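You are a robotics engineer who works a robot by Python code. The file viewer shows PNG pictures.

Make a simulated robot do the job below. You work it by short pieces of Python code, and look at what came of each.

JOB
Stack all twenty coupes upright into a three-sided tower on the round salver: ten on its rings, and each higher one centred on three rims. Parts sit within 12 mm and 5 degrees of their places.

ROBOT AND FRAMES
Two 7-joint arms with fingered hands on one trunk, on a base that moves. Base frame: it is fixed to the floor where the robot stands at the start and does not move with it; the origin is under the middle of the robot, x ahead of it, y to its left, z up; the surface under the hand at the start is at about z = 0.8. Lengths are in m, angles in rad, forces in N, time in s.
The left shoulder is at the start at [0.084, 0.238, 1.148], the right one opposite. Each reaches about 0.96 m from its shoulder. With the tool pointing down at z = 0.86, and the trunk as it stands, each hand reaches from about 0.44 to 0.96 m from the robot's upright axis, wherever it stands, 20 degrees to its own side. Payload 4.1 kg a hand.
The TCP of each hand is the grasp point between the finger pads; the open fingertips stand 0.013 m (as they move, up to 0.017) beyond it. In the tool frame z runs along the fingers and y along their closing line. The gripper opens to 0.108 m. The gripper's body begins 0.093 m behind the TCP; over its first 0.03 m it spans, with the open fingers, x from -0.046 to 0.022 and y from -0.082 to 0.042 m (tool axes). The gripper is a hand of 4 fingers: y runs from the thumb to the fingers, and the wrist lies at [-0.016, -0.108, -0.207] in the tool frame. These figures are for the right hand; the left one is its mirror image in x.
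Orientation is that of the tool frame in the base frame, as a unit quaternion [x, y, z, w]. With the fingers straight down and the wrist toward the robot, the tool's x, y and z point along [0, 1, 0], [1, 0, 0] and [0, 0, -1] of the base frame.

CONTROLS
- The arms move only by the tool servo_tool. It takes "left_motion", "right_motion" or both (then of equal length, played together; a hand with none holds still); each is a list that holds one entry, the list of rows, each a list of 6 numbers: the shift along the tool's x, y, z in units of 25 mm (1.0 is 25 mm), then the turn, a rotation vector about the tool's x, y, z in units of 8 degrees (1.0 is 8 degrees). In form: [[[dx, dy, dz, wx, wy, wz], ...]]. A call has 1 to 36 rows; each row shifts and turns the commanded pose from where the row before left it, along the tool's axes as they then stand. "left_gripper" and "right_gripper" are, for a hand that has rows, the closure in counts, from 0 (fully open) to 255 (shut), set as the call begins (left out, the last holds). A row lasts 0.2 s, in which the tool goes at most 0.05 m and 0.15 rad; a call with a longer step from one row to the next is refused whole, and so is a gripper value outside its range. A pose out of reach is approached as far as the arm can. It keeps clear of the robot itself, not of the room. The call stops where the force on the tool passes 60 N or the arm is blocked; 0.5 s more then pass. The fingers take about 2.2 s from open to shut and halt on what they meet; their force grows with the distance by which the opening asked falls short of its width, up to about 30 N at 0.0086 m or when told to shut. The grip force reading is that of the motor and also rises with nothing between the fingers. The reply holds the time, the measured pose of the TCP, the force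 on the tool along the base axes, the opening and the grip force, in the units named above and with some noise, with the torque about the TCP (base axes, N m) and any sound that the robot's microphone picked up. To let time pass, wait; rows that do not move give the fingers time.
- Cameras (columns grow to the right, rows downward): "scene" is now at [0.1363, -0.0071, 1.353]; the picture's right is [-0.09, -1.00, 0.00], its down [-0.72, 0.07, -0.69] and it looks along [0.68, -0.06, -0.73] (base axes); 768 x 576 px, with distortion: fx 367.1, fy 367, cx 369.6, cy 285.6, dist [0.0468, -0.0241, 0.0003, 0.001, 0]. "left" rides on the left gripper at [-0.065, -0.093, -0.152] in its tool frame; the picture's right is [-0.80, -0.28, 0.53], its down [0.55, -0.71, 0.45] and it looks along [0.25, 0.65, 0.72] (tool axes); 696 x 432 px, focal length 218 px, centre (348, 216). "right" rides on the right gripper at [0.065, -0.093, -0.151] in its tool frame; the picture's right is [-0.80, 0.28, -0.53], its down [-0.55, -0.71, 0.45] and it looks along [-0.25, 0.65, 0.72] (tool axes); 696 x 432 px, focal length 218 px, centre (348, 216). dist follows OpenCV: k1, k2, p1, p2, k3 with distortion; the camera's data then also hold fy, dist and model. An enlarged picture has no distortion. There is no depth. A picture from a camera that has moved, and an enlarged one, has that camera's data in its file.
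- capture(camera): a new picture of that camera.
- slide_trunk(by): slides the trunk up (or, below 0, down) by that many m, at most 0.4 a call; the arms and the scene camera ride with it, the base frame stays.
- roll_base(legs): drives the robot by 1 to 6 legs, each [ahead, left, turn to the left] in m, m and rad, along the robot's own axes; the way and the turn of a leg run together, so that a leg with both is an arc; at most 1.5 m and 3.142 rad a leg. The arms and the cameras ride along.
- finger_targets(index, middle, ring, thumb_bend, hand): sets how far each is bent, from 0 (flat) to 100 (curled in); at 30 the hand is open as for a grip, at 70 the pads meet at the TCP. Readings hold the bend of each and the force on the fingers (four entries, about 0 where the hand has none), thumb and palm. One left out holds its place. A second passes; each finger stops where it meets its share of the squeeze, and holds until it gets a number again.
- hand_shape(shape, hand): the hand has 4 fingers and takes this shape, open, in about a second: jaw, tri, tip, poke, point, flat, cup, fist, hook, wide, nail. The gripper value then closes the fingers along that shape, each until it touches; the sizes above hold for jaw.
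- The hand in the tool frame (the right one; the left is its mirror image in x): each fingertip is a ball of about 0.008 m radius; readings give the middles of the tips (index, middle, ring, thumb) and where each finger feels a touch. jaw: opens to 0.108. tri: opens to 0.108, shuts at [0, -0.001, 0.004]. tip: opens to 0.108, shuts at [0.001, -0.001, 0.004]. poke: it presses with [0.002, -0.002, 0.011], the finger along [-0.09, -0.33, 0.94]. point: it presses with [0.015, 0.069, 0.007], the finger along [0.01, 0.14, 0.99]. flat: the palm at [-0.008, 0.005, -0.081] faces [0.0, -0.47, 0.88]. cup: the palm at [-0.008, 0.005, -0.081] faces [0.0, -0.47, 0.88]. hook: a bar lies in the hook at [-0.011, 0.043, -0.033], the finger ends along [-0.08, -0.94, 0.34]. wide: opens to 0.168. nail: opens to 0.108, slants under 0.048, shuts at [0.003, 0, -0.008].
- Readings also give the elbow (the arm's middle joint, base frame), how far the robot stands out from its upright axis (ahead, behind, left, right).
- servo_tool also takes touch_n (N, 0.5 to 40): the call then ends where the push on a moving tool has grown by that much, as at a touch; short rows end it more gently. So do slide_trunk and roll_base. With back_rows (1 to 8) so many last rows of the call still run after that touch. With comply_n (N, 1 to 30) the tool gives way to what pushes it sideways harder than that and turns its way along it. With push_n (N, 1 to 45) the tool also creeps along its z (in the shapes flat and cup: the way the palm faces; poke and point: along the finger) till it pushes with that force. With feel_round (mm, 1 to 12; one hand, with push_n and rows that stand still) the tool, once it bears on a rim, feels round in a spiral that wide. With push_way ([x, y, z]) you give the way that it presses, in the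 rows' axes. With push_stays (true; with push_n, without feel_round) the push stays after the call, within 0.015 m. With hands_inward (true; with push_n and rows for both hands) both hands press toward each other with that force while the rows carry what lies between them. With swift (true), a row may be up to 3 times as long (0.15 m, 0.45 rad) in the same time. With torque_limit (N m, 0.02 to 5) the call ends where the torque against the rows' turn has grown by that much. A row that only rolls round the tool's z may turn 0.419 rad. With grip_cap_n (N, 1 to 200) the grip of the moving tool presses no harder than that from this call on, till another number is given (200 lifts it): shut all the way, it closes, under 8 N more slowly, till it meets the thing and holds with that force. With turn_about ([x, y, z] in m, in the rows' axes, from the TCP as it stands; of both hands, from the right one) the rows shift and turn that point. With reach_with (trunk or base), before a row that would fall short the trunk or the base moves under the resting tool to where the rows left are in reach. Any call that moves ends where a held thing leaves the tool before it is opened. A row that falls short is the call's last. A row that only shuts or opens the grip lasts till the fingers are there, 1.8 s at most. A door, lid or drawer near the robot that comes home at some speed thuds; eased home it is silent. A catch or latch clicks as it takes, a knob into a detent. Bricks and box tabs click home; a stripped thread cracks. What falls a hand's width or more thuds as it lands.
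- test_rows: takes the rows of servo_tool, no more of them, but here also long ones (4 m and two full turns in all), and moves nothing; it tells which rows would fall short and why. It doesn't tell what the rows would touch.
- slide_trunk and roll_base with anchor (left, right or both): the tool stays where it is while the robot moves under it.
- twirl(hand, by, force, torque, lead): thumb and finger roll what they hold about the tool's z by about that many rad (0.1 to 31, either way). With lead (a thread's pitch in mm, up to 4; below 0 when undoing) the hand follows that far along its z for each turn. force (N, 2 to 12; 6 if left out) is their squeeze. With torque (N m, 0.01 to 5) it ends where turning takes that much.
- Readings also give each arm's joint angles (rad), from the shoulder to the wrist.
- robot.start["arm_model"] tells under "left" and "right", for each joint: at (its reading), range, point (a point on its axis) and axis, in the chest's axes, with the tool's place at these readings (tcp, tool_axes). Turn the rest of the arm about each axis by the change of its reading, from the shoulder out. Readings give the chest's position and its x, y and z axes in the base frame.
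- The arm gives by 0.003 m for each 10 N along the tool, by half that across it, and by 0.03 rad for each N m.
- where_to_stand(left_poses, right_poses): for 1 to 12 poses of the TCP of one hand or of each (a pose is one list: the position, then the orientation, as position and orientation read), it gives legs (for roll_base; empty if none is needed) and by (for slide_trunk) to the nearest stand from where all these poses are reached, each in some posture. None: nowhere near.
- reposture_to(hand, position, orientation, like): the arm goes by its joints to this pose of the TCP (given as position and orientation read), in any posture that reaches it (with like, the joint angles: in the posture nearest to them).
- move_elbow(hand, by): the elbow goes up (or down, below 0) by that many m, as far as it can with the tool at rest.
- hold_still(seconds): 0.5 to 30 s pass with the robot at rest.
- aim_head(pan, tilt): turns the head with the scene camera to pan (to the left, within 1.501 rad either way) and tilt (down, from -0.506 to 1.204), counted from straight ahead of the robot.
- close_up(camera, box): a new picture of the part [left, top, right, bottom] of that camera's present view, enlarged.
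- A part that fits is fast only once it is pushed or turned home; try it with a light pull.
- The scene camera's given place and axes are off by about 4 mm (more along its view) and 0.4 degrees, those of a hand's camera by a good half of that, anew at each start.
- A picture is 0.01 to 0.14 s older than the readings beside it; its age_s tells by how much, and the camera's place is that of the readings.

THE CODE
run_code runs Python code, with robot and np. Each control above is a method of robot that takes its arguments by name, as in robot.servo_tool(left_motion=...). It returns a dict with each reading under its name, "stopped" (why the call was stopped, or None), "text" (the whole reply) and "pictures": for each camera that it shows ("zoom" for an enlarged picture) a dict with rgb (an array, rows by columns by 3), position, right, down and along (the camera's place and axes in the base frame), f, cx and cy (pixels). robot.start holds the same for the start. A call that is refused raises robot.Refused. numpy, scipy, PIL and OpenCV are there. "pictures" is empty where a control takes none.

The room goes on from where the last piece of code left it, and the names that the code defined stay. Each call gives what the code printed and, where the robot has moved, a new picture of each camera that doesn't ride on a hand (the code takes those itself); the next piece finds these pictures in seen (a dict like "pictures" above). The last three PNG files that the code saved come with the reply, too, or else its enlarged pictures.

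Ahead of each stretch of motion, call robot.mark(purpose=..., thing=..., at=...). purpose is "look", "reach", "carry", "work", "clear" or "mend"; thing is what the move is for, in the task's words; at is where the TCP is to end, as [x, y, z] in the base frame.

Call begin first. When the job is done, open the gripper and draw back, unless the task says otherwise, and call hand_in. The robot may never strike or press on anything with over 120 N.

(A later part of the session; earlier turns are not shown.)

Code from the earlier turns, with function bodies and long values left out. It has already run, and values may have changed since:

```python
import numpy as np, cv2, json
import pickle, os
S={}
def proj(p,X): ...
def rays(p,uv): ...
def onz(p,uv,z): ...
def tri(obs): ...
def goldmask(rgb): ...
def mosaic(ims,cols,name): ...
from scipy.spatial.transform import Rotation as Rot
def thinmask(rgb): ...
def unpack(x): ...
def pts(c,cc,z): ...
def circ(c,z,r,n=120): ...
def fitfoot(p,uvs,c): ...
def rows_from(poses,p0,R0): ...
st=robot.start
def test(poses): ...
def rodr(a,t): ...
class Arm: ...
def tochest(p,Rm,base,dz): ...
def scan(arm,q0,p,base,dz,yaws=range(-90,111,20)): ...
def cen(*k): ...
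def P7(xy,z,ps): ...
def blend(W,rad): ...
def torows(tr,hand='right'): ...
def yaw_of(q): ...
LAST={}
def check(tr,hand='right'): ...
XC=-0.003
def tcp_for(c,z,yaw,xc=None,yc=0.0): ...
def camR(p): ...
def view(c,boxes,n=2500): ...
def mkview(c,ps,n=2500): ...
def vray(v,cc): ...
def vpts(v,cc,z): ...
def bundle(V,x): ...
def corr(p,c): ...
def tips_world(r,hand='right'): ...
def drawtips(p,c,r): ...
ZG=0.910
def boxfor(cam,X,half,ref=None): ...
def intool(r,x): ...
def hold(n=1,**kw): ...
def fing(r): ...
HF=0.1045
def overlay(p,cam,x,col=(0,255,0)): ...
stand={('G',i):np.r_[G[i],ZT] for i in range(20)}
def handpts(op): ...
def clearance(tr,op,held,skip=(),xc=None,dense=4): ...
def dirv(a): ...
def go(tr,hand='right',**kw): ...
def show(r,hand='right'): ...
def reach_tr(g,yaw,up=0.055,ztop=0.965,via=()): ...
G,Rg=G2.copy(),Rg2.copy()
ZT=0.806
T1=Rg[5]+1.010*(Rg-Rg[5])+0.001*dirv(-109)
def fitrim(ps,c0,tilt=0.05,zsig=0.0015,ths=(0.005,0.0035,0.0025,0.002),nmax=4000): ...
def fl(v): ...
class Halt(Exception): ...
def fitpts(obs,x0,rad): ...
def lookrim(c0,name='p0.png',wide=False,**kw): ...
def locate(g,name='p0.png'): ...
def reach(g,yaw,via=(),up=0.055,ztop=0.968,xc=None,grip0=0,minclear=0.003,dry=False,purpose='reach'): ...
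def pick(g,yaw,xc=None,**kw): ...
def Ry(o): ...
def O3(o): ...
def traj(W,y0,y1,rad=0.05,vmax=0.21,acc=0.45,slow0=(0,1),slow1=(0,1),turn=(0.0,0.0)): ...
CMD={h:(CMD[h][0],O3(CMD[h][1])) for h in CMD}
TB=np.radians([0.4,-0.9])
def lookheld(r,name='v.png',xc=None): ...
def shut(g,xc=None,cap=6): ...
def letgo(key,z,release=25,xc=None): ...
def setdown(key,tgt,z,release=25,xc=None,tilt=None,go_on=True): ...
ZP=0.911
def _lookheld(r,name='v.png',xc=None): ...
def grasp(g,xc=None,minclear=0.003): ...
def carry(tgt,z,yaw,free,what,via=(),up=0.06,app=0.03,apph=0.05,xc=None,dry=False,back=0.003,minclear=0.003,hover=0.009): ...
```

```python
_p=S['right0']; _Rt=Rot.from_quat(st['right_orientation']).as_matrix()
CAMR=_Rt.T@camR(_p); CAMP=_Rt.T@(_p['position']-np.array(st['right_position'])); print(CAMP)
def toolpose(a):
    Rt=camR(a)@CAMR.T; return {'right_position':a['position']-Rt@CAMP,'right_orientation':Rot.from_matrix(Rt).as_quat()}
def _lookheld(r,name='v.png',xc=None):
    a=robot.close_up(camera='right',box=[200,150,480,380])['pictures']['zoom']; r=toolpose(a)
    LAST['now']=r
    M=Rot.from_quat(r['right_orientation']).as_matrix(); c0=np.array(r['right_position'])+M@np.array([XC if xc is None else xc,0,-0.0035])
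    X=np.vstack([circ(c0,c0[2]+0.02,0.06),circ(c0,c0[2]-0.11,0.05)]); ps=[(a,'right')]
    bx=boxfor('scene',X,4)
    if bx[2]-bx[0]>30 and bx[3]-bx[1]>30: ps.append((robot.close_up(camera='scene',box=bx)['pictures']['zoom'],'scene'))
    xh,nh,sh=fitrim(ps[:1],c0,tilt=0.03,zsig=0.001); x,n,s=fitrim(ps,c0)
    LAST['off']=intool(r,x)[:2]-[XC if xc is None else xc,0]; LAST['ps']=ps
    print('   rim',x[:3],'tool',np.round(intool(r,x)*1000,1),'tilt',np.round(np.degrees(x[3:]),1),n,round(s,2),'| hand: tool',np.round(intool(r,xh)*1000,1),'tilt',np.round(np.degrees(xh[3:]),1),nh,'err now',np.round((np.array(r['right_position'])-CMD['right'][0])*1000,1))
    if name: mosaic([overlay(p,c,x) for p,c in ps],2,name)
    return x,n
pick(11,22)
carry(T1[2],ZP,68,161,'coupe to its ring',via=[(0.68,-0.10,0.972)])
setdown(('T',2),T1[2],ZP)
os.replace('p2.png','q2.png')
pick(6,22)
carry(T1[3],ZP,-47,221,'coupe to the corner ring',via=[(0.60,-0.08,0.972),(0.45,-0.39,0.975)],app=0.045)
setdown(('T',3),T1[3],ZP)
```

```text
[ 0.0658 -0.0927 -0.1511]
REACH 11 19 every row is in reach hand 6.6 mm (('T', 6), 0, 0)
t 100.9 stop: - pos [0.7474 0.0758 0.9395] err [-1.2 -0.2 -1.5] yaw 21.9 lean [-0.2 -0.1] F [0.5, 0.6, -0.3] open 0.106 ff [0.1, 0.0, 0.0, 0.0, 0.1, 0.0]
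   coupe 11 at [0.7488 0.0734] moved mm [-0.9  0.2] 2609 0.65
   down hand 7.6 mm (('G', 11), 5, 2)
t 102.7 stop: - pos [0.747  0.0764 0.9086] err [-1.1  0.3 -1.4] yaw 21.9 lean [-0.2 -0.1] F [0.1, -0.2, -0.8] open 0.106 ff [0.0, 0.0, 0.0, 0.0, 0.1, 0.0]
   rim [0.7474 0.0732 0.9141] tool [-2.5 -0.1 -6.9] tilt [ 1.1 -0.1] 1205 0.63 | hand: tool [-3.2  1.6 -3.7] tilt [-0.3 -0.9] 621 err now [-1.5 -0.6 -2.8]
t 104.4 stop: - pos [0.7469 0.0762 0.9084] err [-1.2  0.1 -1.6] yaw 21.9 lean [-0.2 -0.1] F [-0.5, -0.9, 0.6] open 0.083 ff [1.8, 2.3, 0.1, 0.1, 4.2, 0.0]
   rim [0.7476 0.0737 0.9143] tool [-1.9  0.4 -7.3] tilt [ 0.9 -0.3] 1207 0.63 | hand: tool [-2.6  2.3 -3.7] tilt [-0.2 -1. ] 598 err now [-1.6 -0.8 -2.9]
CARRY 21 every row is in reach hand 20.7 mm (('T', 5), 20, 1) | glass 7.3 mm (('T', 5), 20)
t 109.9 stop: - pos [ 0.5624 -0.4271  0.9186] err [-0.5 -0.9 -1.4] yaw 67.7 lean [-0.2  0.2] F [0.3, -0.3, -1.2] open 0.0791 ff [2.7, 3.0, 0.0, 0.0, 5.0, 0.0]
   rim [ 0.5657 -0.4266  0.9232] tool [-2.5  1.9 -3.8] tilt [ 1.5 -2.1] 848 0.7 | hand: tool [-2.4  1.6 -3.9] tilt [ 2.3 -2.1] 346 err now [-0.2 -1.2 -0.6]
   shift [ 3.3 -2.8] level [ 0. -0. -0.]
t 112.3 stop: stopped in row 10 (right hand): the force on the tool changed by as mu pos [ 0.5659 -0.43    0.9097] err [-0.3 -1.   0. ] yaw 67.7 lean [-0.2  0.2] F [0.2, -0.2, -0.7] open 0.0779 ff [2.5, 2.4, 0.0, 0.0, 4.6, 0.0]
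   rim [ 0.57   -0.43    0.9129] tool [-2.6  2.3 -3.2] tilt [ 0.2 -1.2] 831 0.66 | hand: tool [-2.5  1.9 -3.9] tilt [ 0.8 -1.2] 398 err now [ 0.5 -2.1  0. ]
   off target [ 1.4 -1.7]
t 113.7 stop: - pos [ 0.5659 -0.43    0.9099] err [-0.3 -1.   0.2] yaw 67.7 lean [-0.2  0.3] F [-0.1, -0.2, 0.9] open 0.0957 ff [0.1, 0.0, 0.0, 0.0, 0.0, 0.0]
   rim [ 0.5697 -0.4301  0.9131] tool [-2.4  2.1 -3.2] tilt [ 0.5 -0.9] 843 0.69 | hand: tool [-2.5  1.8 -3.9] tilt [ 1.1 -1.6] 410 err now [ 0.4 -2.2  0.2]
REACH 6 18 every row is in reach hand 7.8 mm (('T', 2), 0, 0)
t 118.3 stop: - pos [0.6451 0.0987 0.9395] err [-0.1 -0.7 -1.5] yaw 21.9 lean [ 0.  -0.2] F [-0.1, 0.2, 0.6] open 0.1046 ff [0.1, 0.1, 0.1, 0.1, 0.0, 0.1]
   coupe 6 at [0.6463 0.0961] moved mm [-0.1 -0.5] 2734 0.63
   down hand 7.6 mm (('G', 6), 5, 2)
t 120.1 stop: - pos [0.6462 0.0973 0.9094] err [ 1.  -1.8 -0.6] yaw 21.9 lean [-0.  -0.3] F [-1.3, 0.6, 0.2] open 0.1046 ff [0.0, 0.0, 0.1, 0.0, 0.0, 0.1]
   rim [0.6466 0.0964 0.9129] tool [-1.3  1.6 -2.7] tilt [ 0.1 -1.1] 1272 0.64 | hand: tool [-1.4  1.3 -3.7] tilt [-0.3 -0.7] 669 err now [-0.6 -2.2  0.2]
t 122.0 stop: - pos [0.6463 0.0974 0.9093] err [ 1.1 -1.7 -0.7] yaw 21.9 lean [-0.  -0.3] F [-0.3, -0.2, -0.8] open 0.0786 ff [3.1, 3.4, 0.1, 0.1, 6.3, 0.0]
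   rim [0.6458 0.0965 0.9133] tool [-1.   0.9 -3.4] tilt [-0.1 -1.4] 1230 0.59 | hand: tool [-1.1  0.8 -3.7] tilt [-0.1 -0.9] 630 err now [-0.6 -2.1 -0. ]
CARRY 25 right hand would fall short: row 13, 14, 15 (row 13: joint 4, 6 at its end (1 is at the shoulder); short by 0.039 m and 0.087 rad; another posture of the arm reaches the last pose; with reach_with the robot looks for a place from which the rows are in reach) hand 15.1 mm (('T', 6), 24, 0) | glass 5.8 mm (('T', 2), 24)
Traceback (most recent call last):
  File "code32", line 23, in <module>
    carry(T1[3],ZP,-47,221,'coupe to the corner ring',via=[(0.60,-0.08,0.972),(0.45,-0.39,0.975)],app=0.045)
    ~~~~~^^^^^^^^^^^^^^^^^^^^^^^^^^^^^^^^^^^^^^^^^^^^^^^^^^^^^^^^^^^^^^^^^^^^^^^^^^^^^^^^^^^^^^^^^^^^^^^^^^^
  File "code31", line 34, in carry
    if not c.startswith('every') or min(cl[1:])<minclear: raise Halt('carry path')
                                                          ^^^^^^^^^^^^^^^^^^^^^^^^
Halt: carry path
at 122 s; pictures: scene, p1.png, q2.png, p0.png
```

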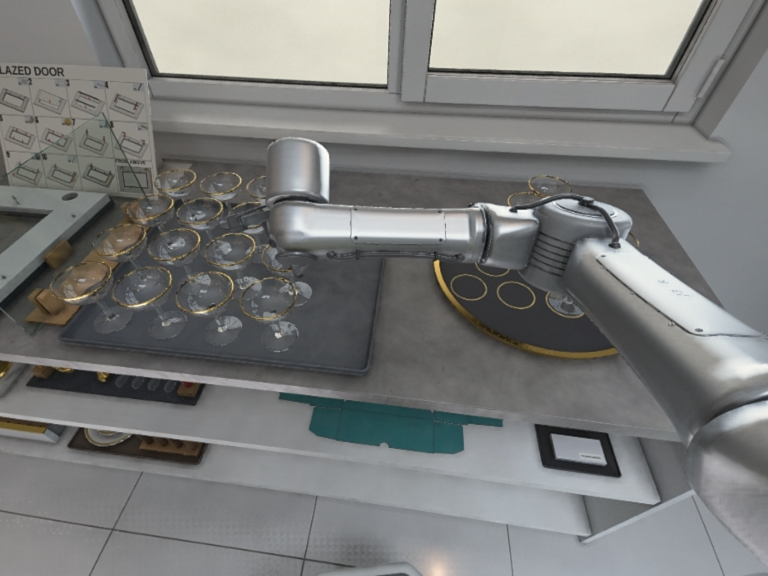

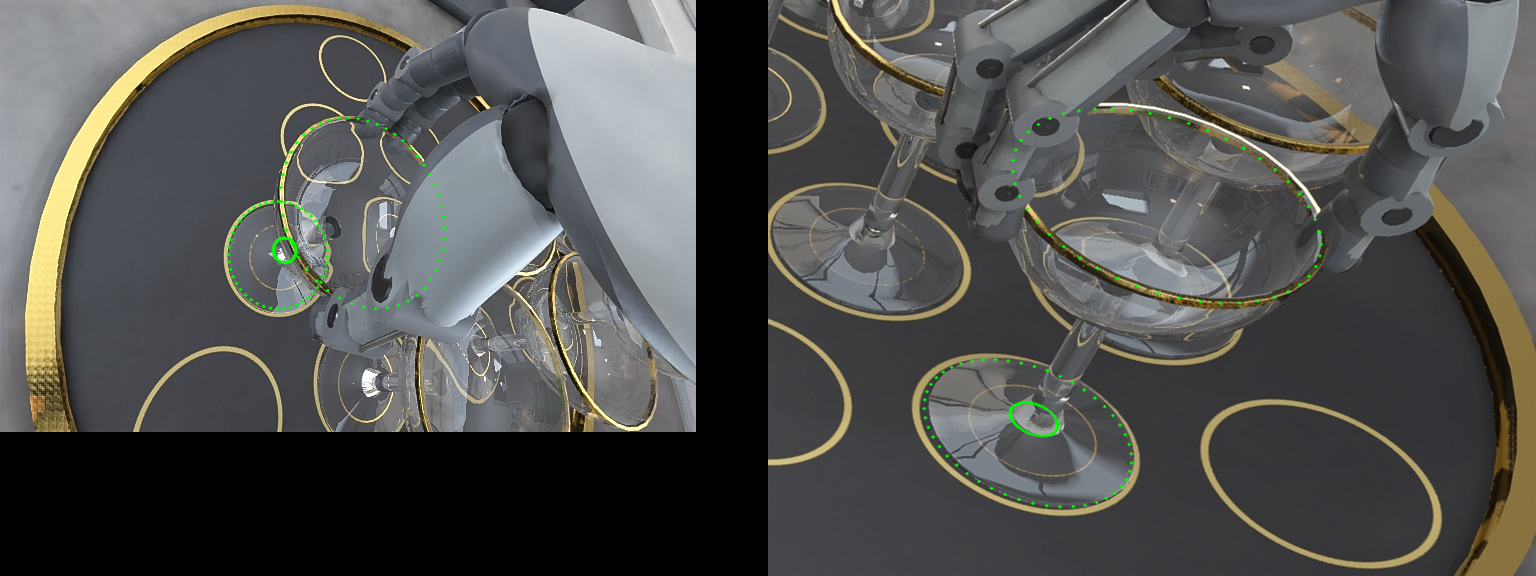

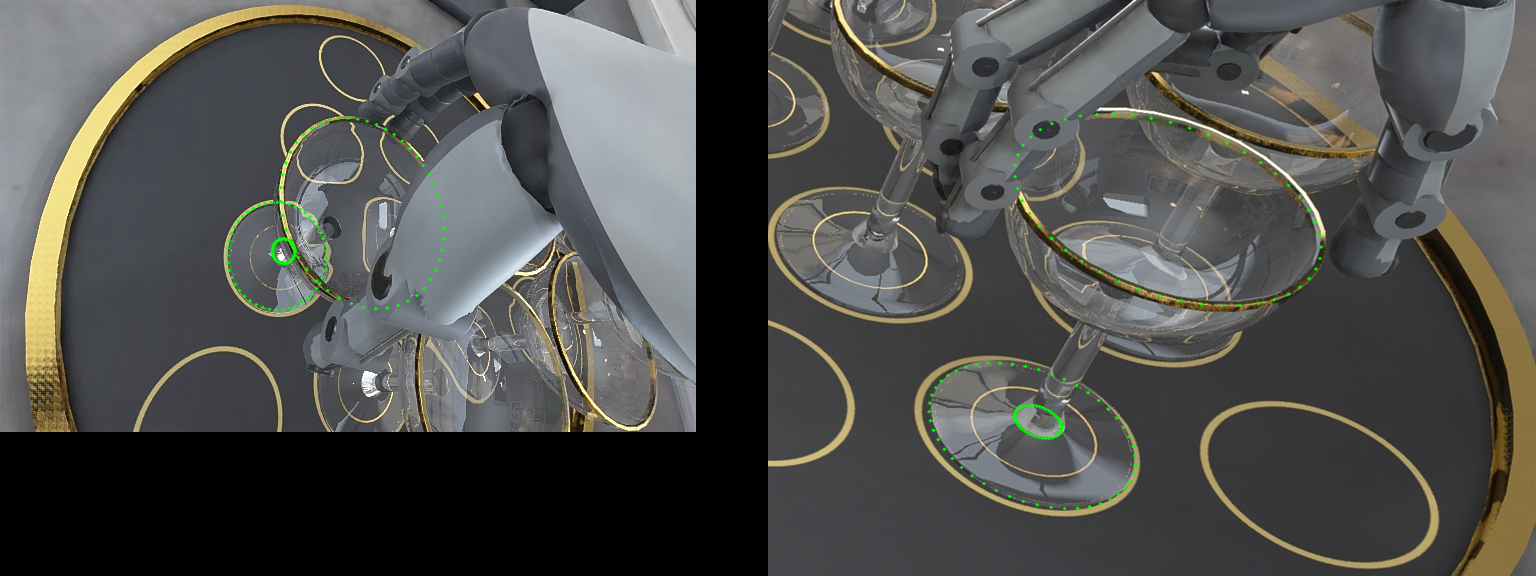

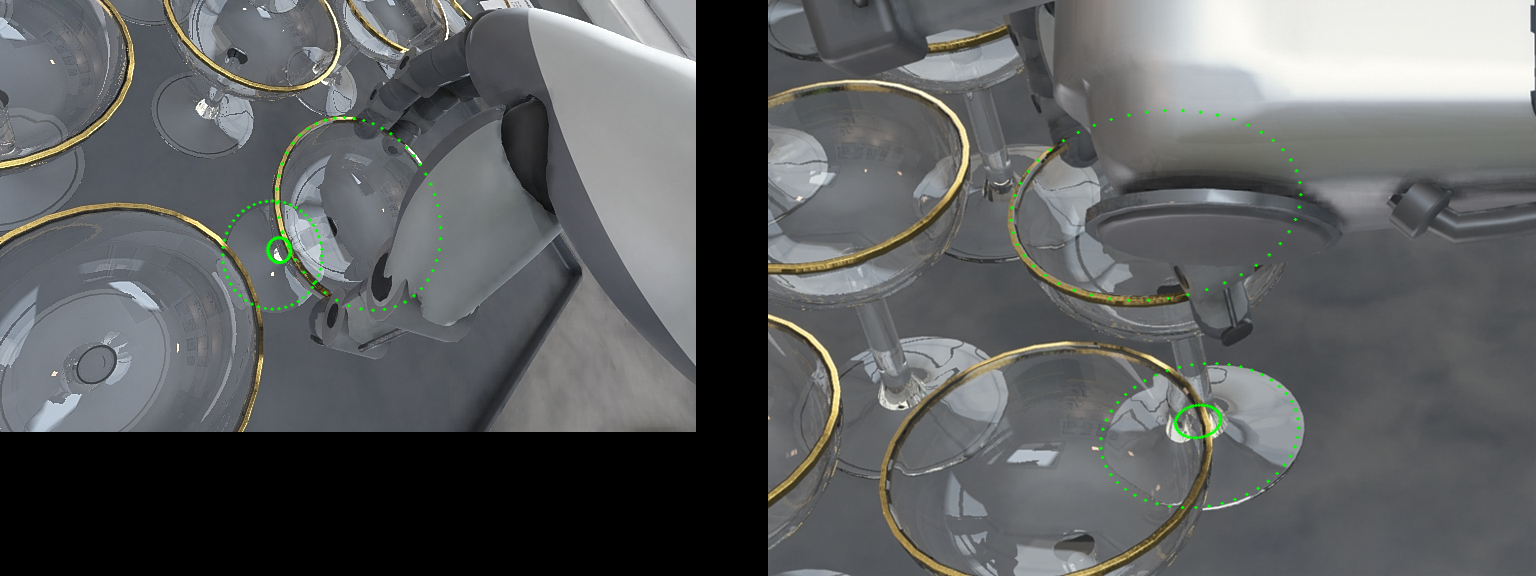

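```python
def carry(tgt,z,yaw,free,what,via=(),up=0.06,app=0.03,apph=0.05,xc=None,dry=False,back=0.003,minclear=0.003,hover=0.009,rlast=None):
    p,y0=CMD['right']; fv=np.r_[dirv(free),0]
    e=tcp_for(tgt,z+hover,yaw,xc)+back*fv
    W=[p,p+[0,0,up]]+[np.array(v) for v in via]+[e+app*fv+[0,0,apph],e]
    tr=traj(W,y0,yaw,rad=[up-0.02]+[0.12]*len(via)+[rlast or np.hypot(app,apph)-0.02],vmax=0.2,slow0=(0.01,0.05),slow1=(0.018,0.04),turn=(0.04,0.04))
    c=check(tr); cl=clearance(tr,0.084,True,xc=xc); print('CARRY',len(tr),c,cl[0])
    far=[t for t in tr if np.linalg.norm(t[0]-e)>0.045 and np.linalg.norm(t[0]-p)>0.0]
    cf=clearance(far+[far[-1]]*5,0.084,True,xc=xc); print('   on the way:',cf[0])
    if dry: return tr
    if not c.startswith('every') or min(cl[1:])<minclear or min(cf[1:])<0.0125: raise Halt('carry path')
    robot.mark(purpose='carry',thing=what,at=fl(tcp_for(tgt,z,yaw,xc)))
    r=go(tr)
    if r['stopped'] or r['right_finger forces'][4]<3: raise Halt('carry')
    x,n=lookheld(r,'p1.png',xc); LAST['x']=x
    if n<300 or np.degrees(np.hypot(*x[3:]))>3 or np.abs(LAST['off']).max()>0.004: raise Halt('held pose')
    return r
carry(T1[3],ZP,-47,235,'coupe to the corner ring',via=[(0.585,-0.28,1.06)],up=0.07,app=0.025,apph=0.14,rlast=0.06)
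setdown(('T',3),T1[3],ZP)
```

```text
CARRY 27 every row is in reach hand 15.0 mm (('T', 6), 26, 0) | glass 6.1 mm (('T', 2), 26)
   on the way: hand 21.3 mm (('G', 7), 0, 3) | glass 17.0 mm (('G', 1), 0)
t 128.7 stop: - pos [ 0.5372 -0.5166  0.9188] err [-1.4 -0.2 -1.2] yaw -47.1 lean [0.2 0.1] F [-0.3, 0.4, -1.4] open 0.0781 ff [2.9, 3.0, 0.0, 0.1, 5.7, 0.0]
   rim [ 0.5364 -0.5198  0.9218] tool [-1.1  1.8 -2. ] tilt [-0.7 -1.2] 1311 0.8 | hand: tool [-0.7  1.3 -3.5] tilt [-2.  -1.3] 345 err now [-2.6 -1.3 -0.2]
   shift [0.5 3.6] level [ 0. -0.  0.]
t 130.9 stop: stopped in row 9 (right hand): the force on the tool changed by as muc pos [ 0.5378 -0.5135  0.9113] err [-1.3 -0.7  0. ] yaw -47.1 lean [0.2 0.1] F [-0.3, 0.7, -0.8] open 0.0768 ff [2.8, 3.1, 0.0, 0.0, 5.4, 0.0]
   rim [ 0.539  -0.5174  0.9119] tool [-1.   2.3 -1.2] tilt [-0.4 -0.7] 1229 0.78 | hand: tool [-0.6  1.3 -3.5] tilt [-1.2 -0.7] 361 err now [-0.8 -2.2 -0.7]
   off target [ 1.  -1.4]
t 132.3 stop: - pos [ 0.5386 -0.5143  0.9109] err [-0.5 -1.5 -0.4] yaw -47.1 lean [0.2 0.1] F [0.4, -0.6, 0.0] open 0.0953 ff [0.0, 0.0, 0.0, 0.1, 0.1, 0.1]
   rim [ 0.5375 -0.5148  0.914 ] tool [-1.8 -0.2 -3.8] tilt [-0.5 -1.3] 1160 0.94 | hand: tool [-0.3  0.9 -3.4] tilt [-0.9 -1.2] 358 err now [-0.2 -0.9 -1.1]
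at 132 s; pictures: scene, p1.png, p2.png
```

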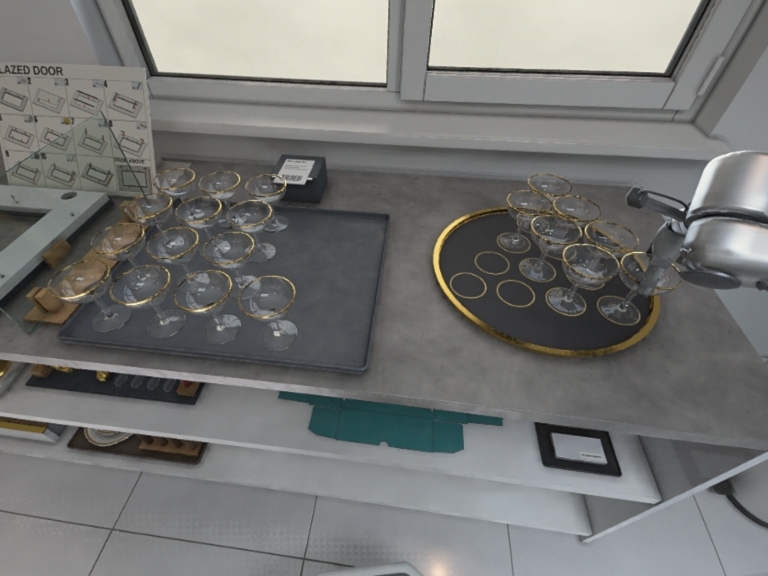

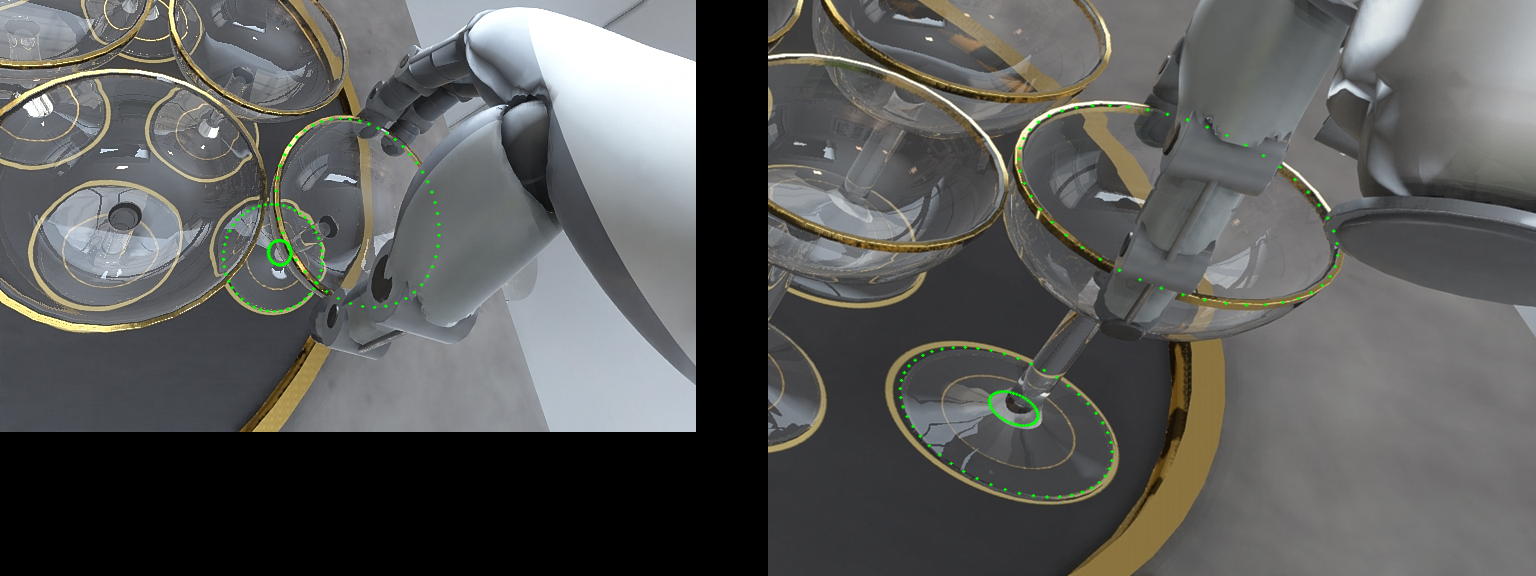

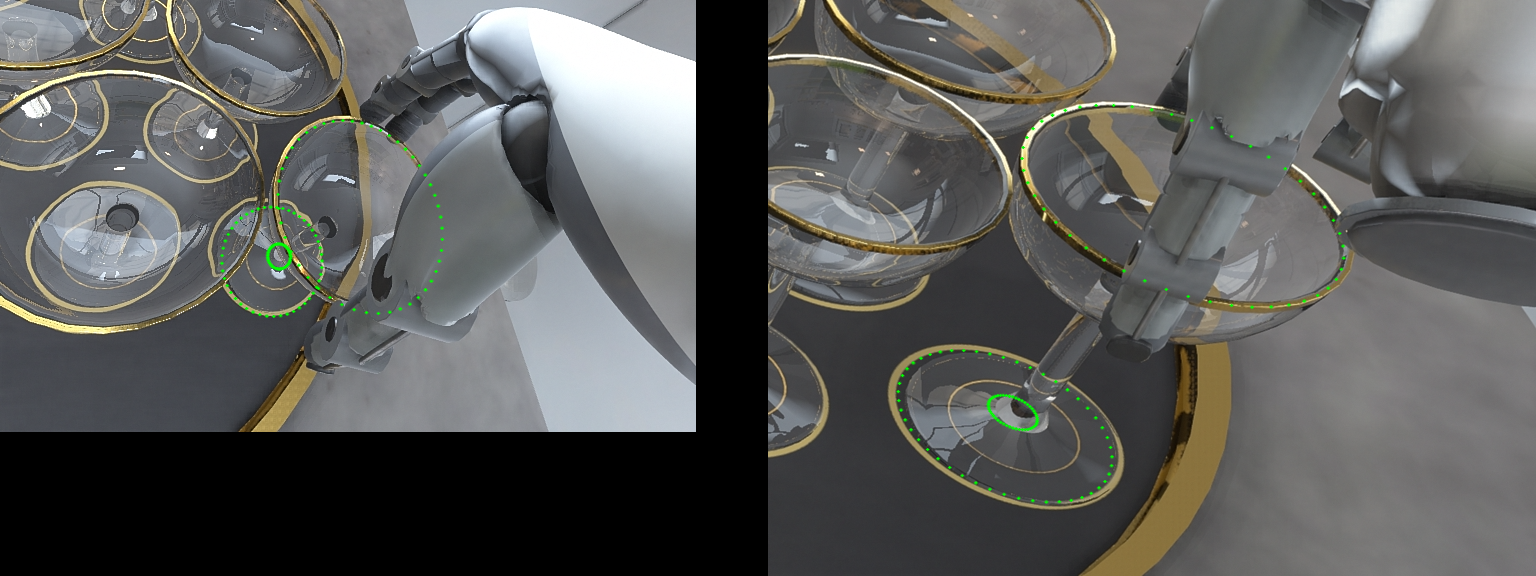

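```python
T1[1]=T1[1]+0.0015*dirv(185)
pick(1,24)
carry(T1[1],ZP,13,101,'coupe to its ring')
setdown(('T',1),T1[1],ZP)
for k in stand:
    if k[0]=='T': print(k,np.round((stand[k][:2]-Rg[k[1]])*1000,1))
```

```text
REACH 1 21 every row is in reach hand 7.4 mm (('T', 3), 0, 0)
t 137.6 stop: - pos [0.5411 0.1233 0.9415] err [-0.7  0.5  0.5] yaw 24.1 lean [-0.1 -0.1] F [0.7, -0.4, -0.5] open 0.1057 ff [0.0, 0.0, 0.0, 0.0, 0.0, 0.1]
   coupe 1 at [0.5432 0.1194] moved mm [ 0.2 -0.7] 4465 0.73
   down hand 7.6 mm (('G', 1), 5, 2)
t 139.5 stop: - pos [0.5418 0.1213 0.9093] err [-0.1 -1.2 -0.7] yaw 24.1 lean [-0.1 -0.1] F [0.1, -1.4, -0.1] open 0.1057 ff [0.0, 0.0, 0.1, 0.0, 0.1, 0.0]
   rim [0.5419 0.1201 0.9131] tool [-1.3 -0.1 -4. ] tilt [ 1.  -1.7] 2400 0.76 | hand: tool [-0.9  0.  -3.4] tilt [ 1.2 -0.9] 904 err now [-0.4 -1.1 -0.9]
t 141.2 stop: - pos [0.5417 0.1214 0.909 ] err [-0.2 -1.1 -1. ] yaw 24.1 lean [-0.  -0.3] F [0.5, 0.5, 0.3] open 0.0831 ff [2.4, 2.6, 0.0, 0.0, 5.0, 0.1]
   rim [0.5418 0.1208 0.9132] tool [-0.8  0.2 -4.4] tilt [ 0.3 -1.3] 2406 0.75 | hand: tool [-0.5  0.4 -3.6] tilt [ 0.1 -0.7] 841 err now [-0.5 -0.9 -1.1]
CARRY 19 every row is in reach hand 19.6 mm (('G', 2), 0, 3) | glass 7.2 mm (('T', 5), 18)
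   on the way: hand 19.6 mm (('G', 2), 0, 3) | glass 17.3 mm (('G', 2), 0)
t 146.2 stop: - pos [ 0.5962 -0.3366  0.9183] err [-0.  -1.8 -1.7] yaw 12.9 lean [-0.1  0.1] F [-0.5, -0.5, -1.3] open 0.0788 ff [2.5, 3.5, 0.1, 0.0, 5.7, 0.1]
   rim [ 0.597  -0.3369  0.9215] tool [-0.2  0.8 -2.4] tilt [ 0.3 -2.3] 798 0.65 | hand: tool [-0.2  0.3 -3.8] tilt [-0.2 -1.6] 472 err now [-0.1 -2.1 -0.9]
   shift [ 0.4 -5.2] level [ 0. -0.  0.]
t 148.5 stop: stopped in row 9 (right hand): the force on the tool changed by as muc pos [ 0.5964 -0.3398  0.9103] err [-0.3  0.3  0. ] yaw 12.9 lean [-0.   0.2] F [0.3, 0.5, -1.2] open 0.0787 ff [2.5, 3.3, 0.1, 0.0, 5.6, 0.1]
   rim [ 0.5975 -0.3407  0.9132] tool [-0.1  0.6 -2.4] tilt [-0.1 -1.8] 846 0.64 | hand: tool [ 0.   0.1 -3.6] tilt [ 0.1 -1.6] 465 err now [ 0.2 -0.7  0.5]
   off target [0. 0.]
t 150.0 stop: - pos [ 0.5965 -0.3399  0.9105] err [-0.2  0.2  0.2] yaw 12.9 lean [-0.1  0.1] F [0.0, -0.5, 0.4] open 0.0963 ff [0.1, 0.1, 0.0, 0.0, 0.1, 0.0]
   rim [ 0.5973 -0.3408  0.9133] tool [-0.1  0.3 -2.3] tilt [ 0.2 -1.8] 884 0.65 | hand: tool [ 0.1 -0.1 -3.5] tilt [ 0.2 -1.6] 456 err now [ 0.3 -0.7  0.7]
('T', 9) [ 1.  -2.4]
('T', 8) [ 1.4 -1.4]
('T', 7) [ 0.3 -3.2]
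('T', 5) [-0.5  0.1]
('T', 6) [-0.5 -3.3]
('T', 2) [-0. -3.]
('T', 3) [-2.1 -0.8]
('T', 1) [-2.6 -0.4]
at 150 s; pictures: scene, p0.png, p1.png, p2.png
```

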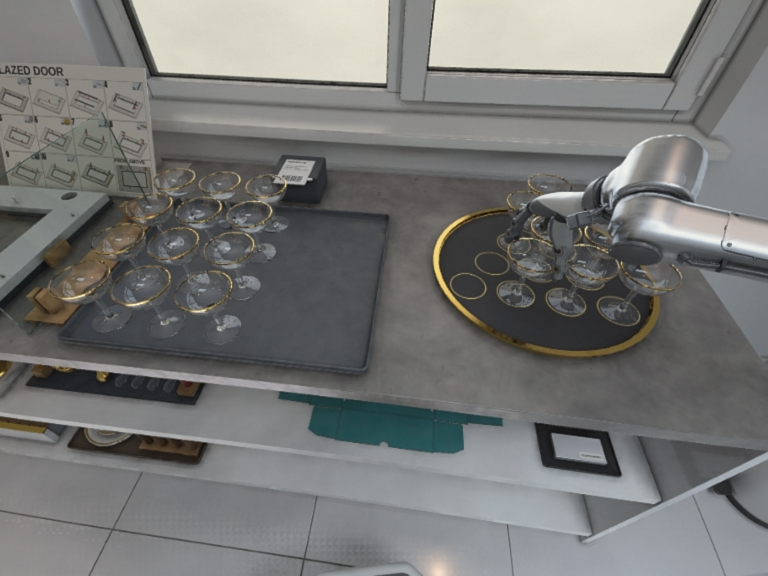

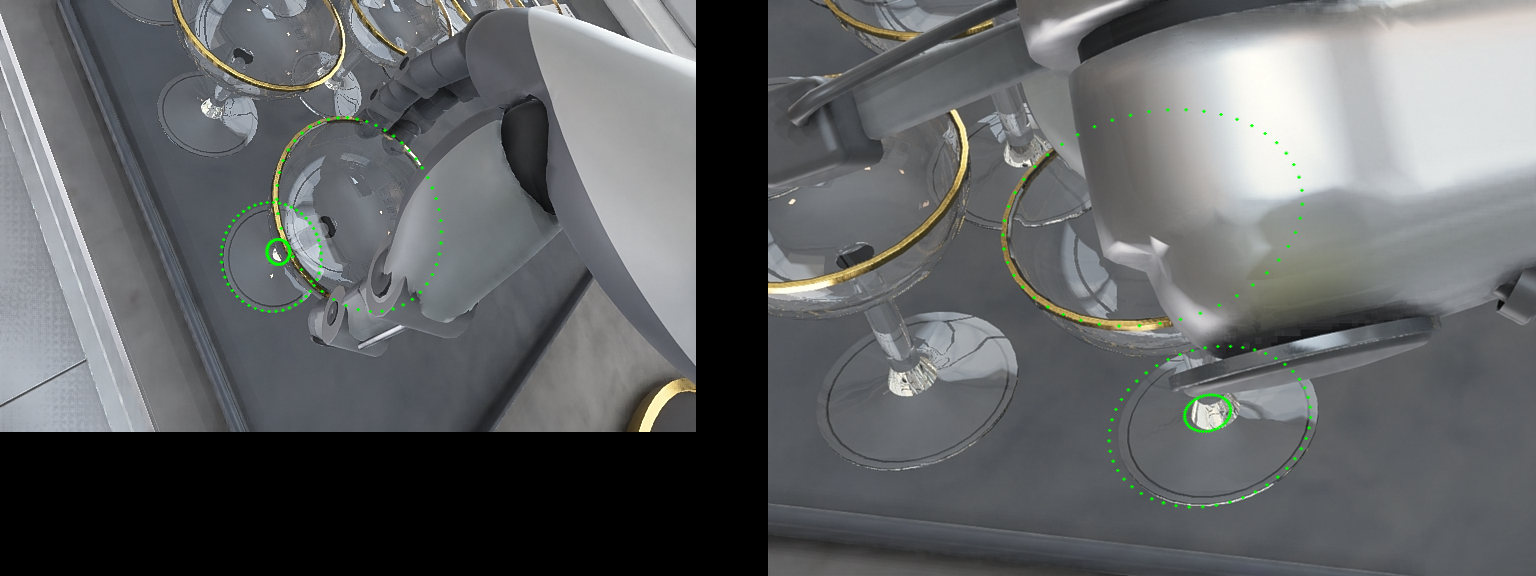

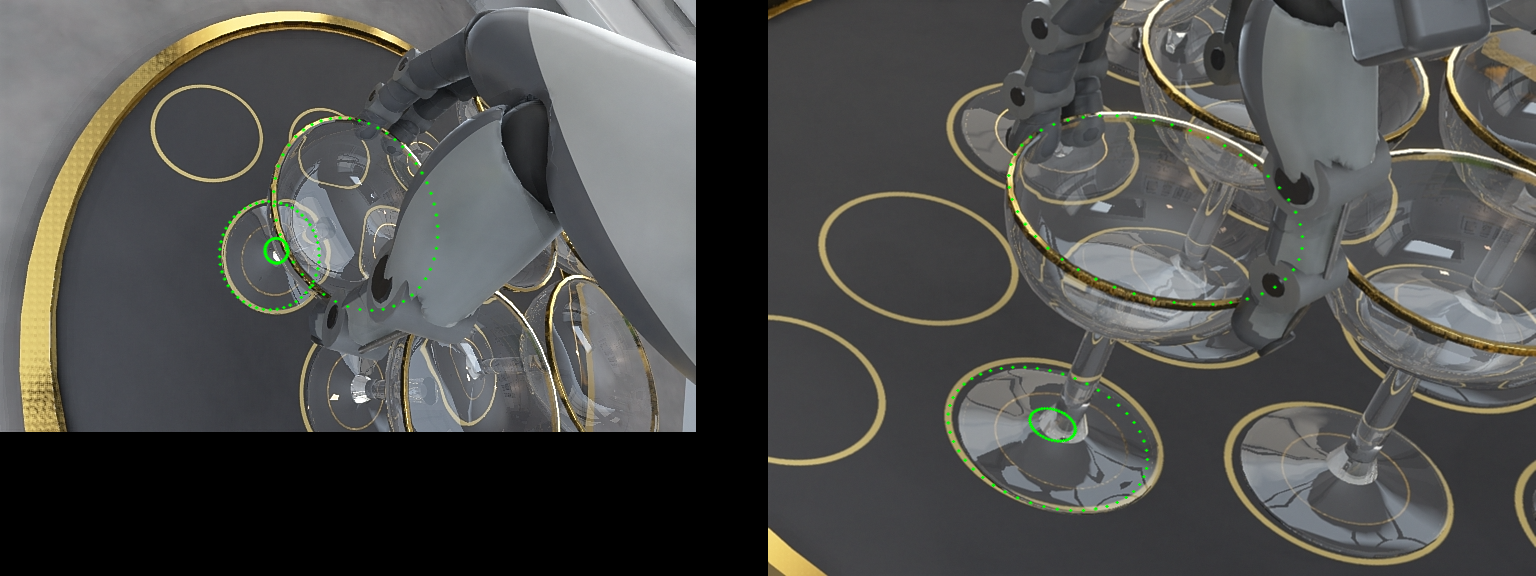

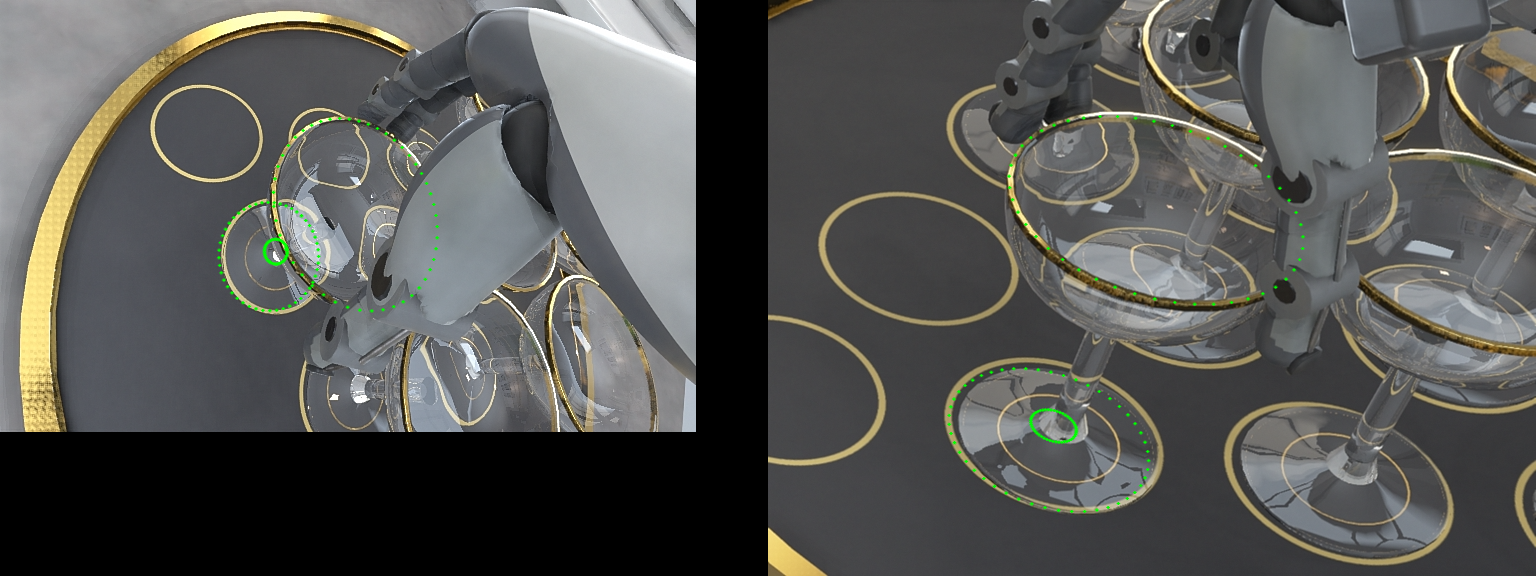

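```python
def gaps(tgt,yaw,xc,yo):
    M=Ry(yaw); p=tcp_for(tgt,0,yaw,xc); out=[]
    for t,rad in (((-0.0095,yo,0),0.008),((-0.0063,-yo,0),0.0085)):
        w=(p+M@np.array(t))[:2]; out.append(min(np.linalg.norm(w-stand[('T',k)][:2]) for k in (1,5,7))-0.0443-rad)
    return np.array(out)*1000
for d in (0.003,0.005):
  for xc in (-0.003,-0.007,-0.009,-0.011):
    best=max(((gaps(Rg[4]+d*dirv(71),y,xc,0.0545).min(),y) for y in np.arange(-26,-10,0.5)))
    print(d,xc,best[1],gaps(Rg[4]+d*dirv(71),best[1],xc,0.0545).round(1),gaps(Rg[4]+d*dirv(71),best[1],xc,0.049).round(1))
```

```text
0.003 -0.003 -18.5 [0.8 1.1] [3.7 4.2]
0.003 -0.007 -18.5 [4.3 4.6] [7.  7.4]
0.003 -0.009 -18.5 [6.1 6.3] [8.7 9.1]
0.003 -0.011 -18.5 [7.9 8.1] [10.4 10.8]
0.005 -0.003 -18.5 [2.5 2.8] [5.3 5.8]
0.005 -0.007 -18.5 [6.  6.3] [8.7 9.1]
0.005 -0.009 -18.5 [7.8 8.1] [10.4 10.8]
0.005 -0.011 -18.5 [9.7 9.9] [12.2 12.5]
at 150 s; pictures: none, as the robot has not moved
```

```python
XT=-0.008; T1[4]=Rg[4]+0.0035*dirv(71)
pick(7,26,xc=XT)
fing(LAST['r'])
carry(T1[4],ZP,-18.5,71,'coupe to the ring between three others',xc=XT,app=0.04,apph=0.045,back=0.004)
fing(LAST['r'])
```

```text
REACH 7 19 every row is in reach hand 7.0 mm (('T', 1), 0, 0)
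t 154.9 stop: - pos [0.6668 0.2052 0.9429] err [ 0.5 -2.1  1.9] yaw 25.6 lean [ 0.1 -0.1] F [-0.6, 0.4, 0.5] open 0.1053 ff [0.0, 0.1, 0.1, 0.0, 0.0, 0.0]
   coupe 7 at [0.6689 0.2003] moved mm [-1.   0.2] 3056 0.76
   down hand 7.4 mm (('G', 7), 6, 5)
t 156.7 stop: - pos [0.666  0.2061 0.9109] err [ 0.2 -1.3  0.9] yaw 26.1 lean [-0.1 -0.1] F [0.0, 0.0, 0.4] open 0.1053 ff [0.0, 0.1, 0.1, 0.0, 0.0, 0.0]
   rim [0.6692 0.2001 0.9142] tool [-6.8 -0.6 -3.2] tilt [-0.2 -0.7] 1253 0.59 | hand: tool [-6.5 -0.9 -3.6] tilt [ 0.2 -0.5] 525 err now [ 0.9 -0.8  1. ]
t 158.4 stop: - pos [0.6659 0.206  0.9107] err [ 0.1 -1.4  0.7] yaw 26.1 lean [-0.1 -0.1] F [-0.2, -0.4, 1.5] open 0.0813 ff [2.2, 2.9, 0.0, 0.0, 5.1, 0.0]
   rim [0.6697 0.2005 0.9142] tool [-6.7  0.  -3.5] tilt [-0.6 -0.7] 1260 0.6 | hand: tool [-6.3 -0.3 -3.6] tilt [ 0.3 -0.6] 531 err now [ 1.  -0.9  0.7]
   tips [[0.0093, 0.0468, 0.0042], [-0.009, 0.0489, 0.0037], [-0.0265, -0.0064, -0.0622], [-0.0055, -0.0475, 0.0018]] bend [41.0, 40.0, 97.0, 40.0] touch [[0.0075, 0.0417, -0.0008], [-0.0101, 0.0424, 0.0023], None, [-0.0048, -0.0411, -0.0009]] meanF [-0.12, 0.16, -0.02]
CARRY 20 every row is in reach hand 9.6 mm (('T', 7), 19, 1) | glass 10.2 mm (('T', 1), 19)
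   on the way: hand 13.4 mm (('G', 8), 0, 3) | glass 16.5 mm (('G', 2), 0)
t 163.7 stop: - pos [ 0.6967 -0.3092  0.9217] err [ 1.4 -0.8  1.7] yaw -18.6 lean [-0.1  0.1] F [0.3, 0.9, -1.4] open 0.0817 ff [2.5, 3.1, 0.0, 0.0, 5.7, 0.0]
   rim [ 0.6936 -0.3162  0.9232] tool [-6.8  0.4 -2.4] tilt [-0.9 -1.1] 924 0.75 | hand: tool [-6.7 -0.2 -3.6] tilt [-0.7 -0.6] 370 err now [ 0.  -1.3  0.8]
   tips [[0.0092, 0.0452, 0.0042], [-0.009, 0.0489, 0.0037], [-0.0272, -0.0057, -0.0709], [-0.0055, -0.0475, 0.0018]] bend [41.0, 40.0, 100.0, 39.0] touch [[0.0067, 0.0423, 0.0002], [-0.01, 0.0431, 0.0026], None, [-0.0049, -0.043, -0.0021]] meanF None
at 164 s; pictures: scene, p0.png, p1.png
```

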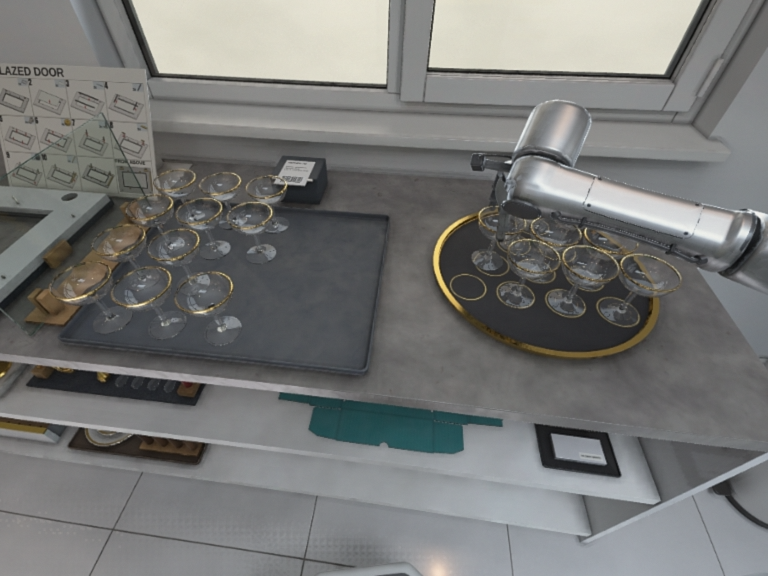

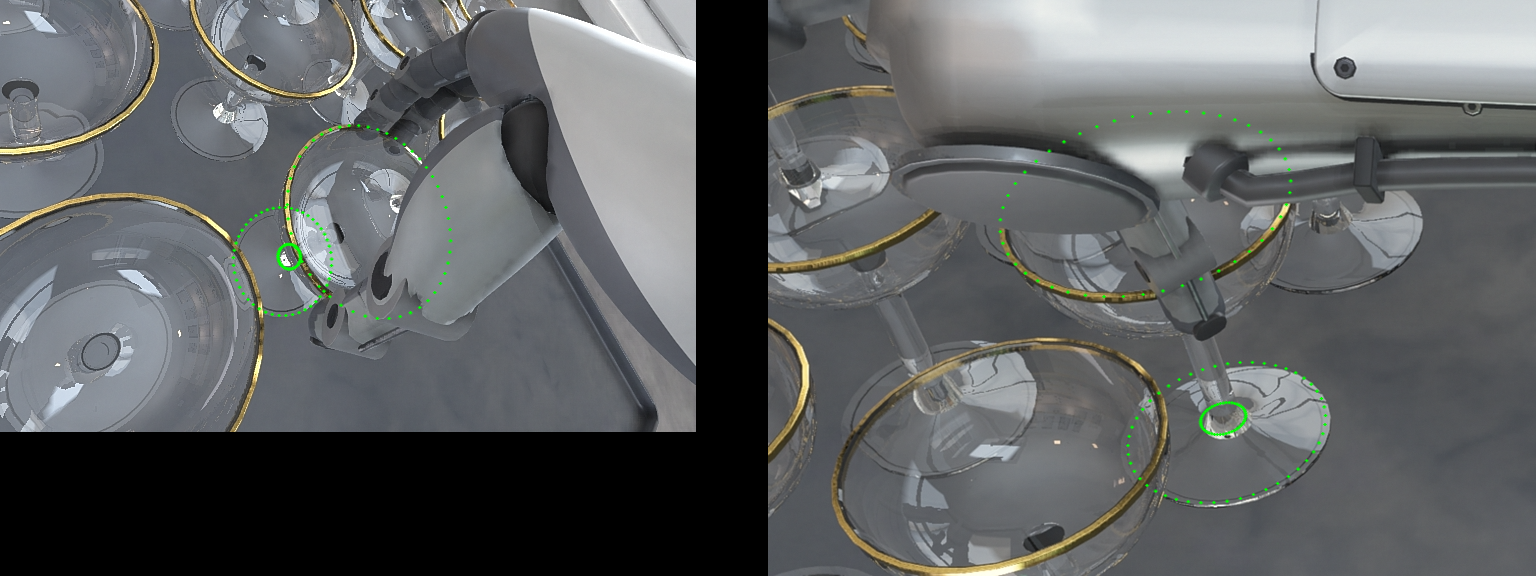

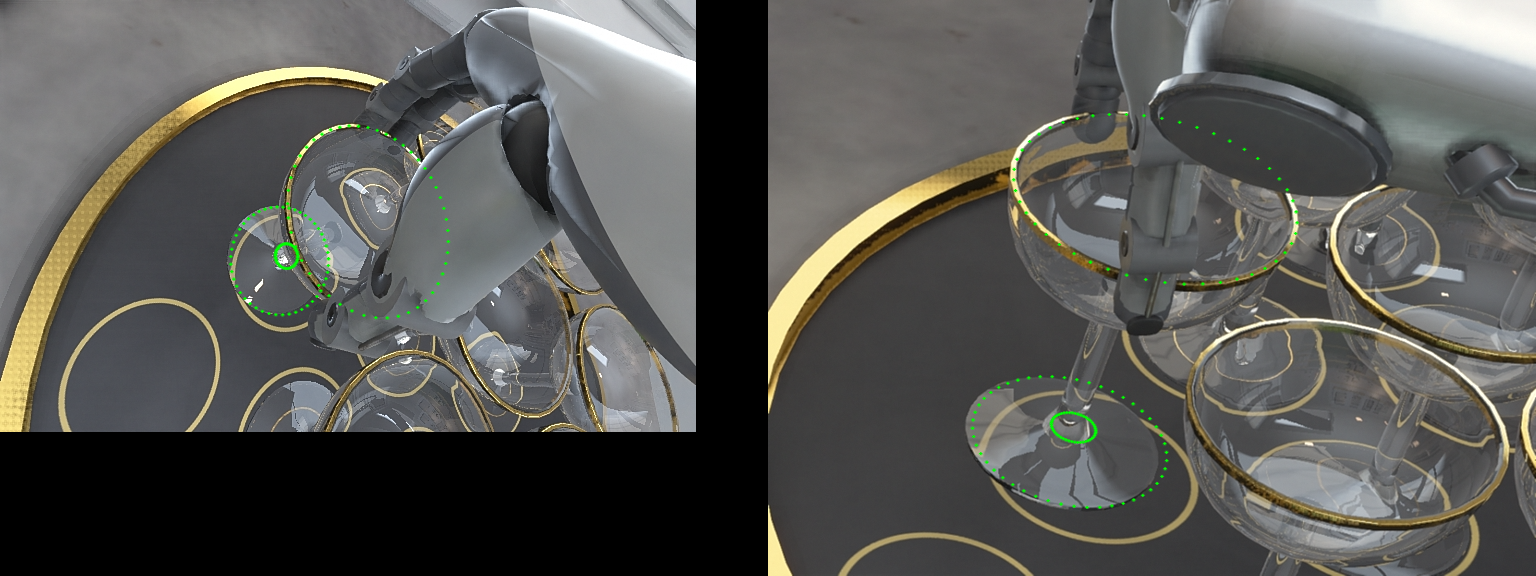

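```python
T1[4]=Rg[4]+0.003*dirv(71)
setdown(('T',4),T1[4],ZP,release=32,xc=XT); fing(LAST['r'])
print(np.round((stand[('T',4)][:2]-Rg[4])*1000,1))
```

```text
shift [-2.4 -4.4] level [ 0. -0.  0.]
t 165.7 stop: stopped in row 8 (right hand): the force on the tool changed by as muc pos [ 0.6927 -0.3137  0.9115] err [-0.2 -0.9  0. ] yaw -18.6 lean [-0.2  0. ] F [0.1, 0.1, 0.8] open 0.0811 ff [2.5, 2.8, 0.0, 0.0, 5.2, 0.0]
   rim [ 0.6905 -0.3203  0.916 ] tool [-7.1 -0.1 -2.9] tilt [-1.5 -0.6] 803 0.69 | hand: tool [-6.4 -0.2 -3.5] tilt [-0.4 -0.6] 401 err now [-0.  -0.8  1.6]
   off target [-0.8 -0.1]
t 167.1 stop: - pos [ 0.6926 -0.3138  0.9115] err [-0.3 -1.   0. ] yaw -18.6 lean [-0.1  0.1] F [-0.7, -0.3, 0.2] open 0.0955 ff [0.0, 0.1, 0.1, 0.0, 0.0, 0.1]
   rim [ 0.6907 -0.3206  0.9147] tool [-7.   0.3 -1.6] tilt [ 0.1 -0.9] 857 0.78 | hand: tool [-6.3 -0.2 -3.4] tilt [-0.2 -0.7] 419 err now [-0.2 -1.   1.6]
   tips [[0.0105, 0.0553, 0.0037], [-0.0091, 0.054, 0.0038], [-0.0272, -0.0068, -0.0612], [-0.0065, -0.0553, 0.0025]] bend [35.0, 35.0, 96.0, 34.0] touch None meanF [0.22, 0.09, 0.16]
[0.4 2.5]
at 167 s; pictures: scene, p1.png, p2.png
```

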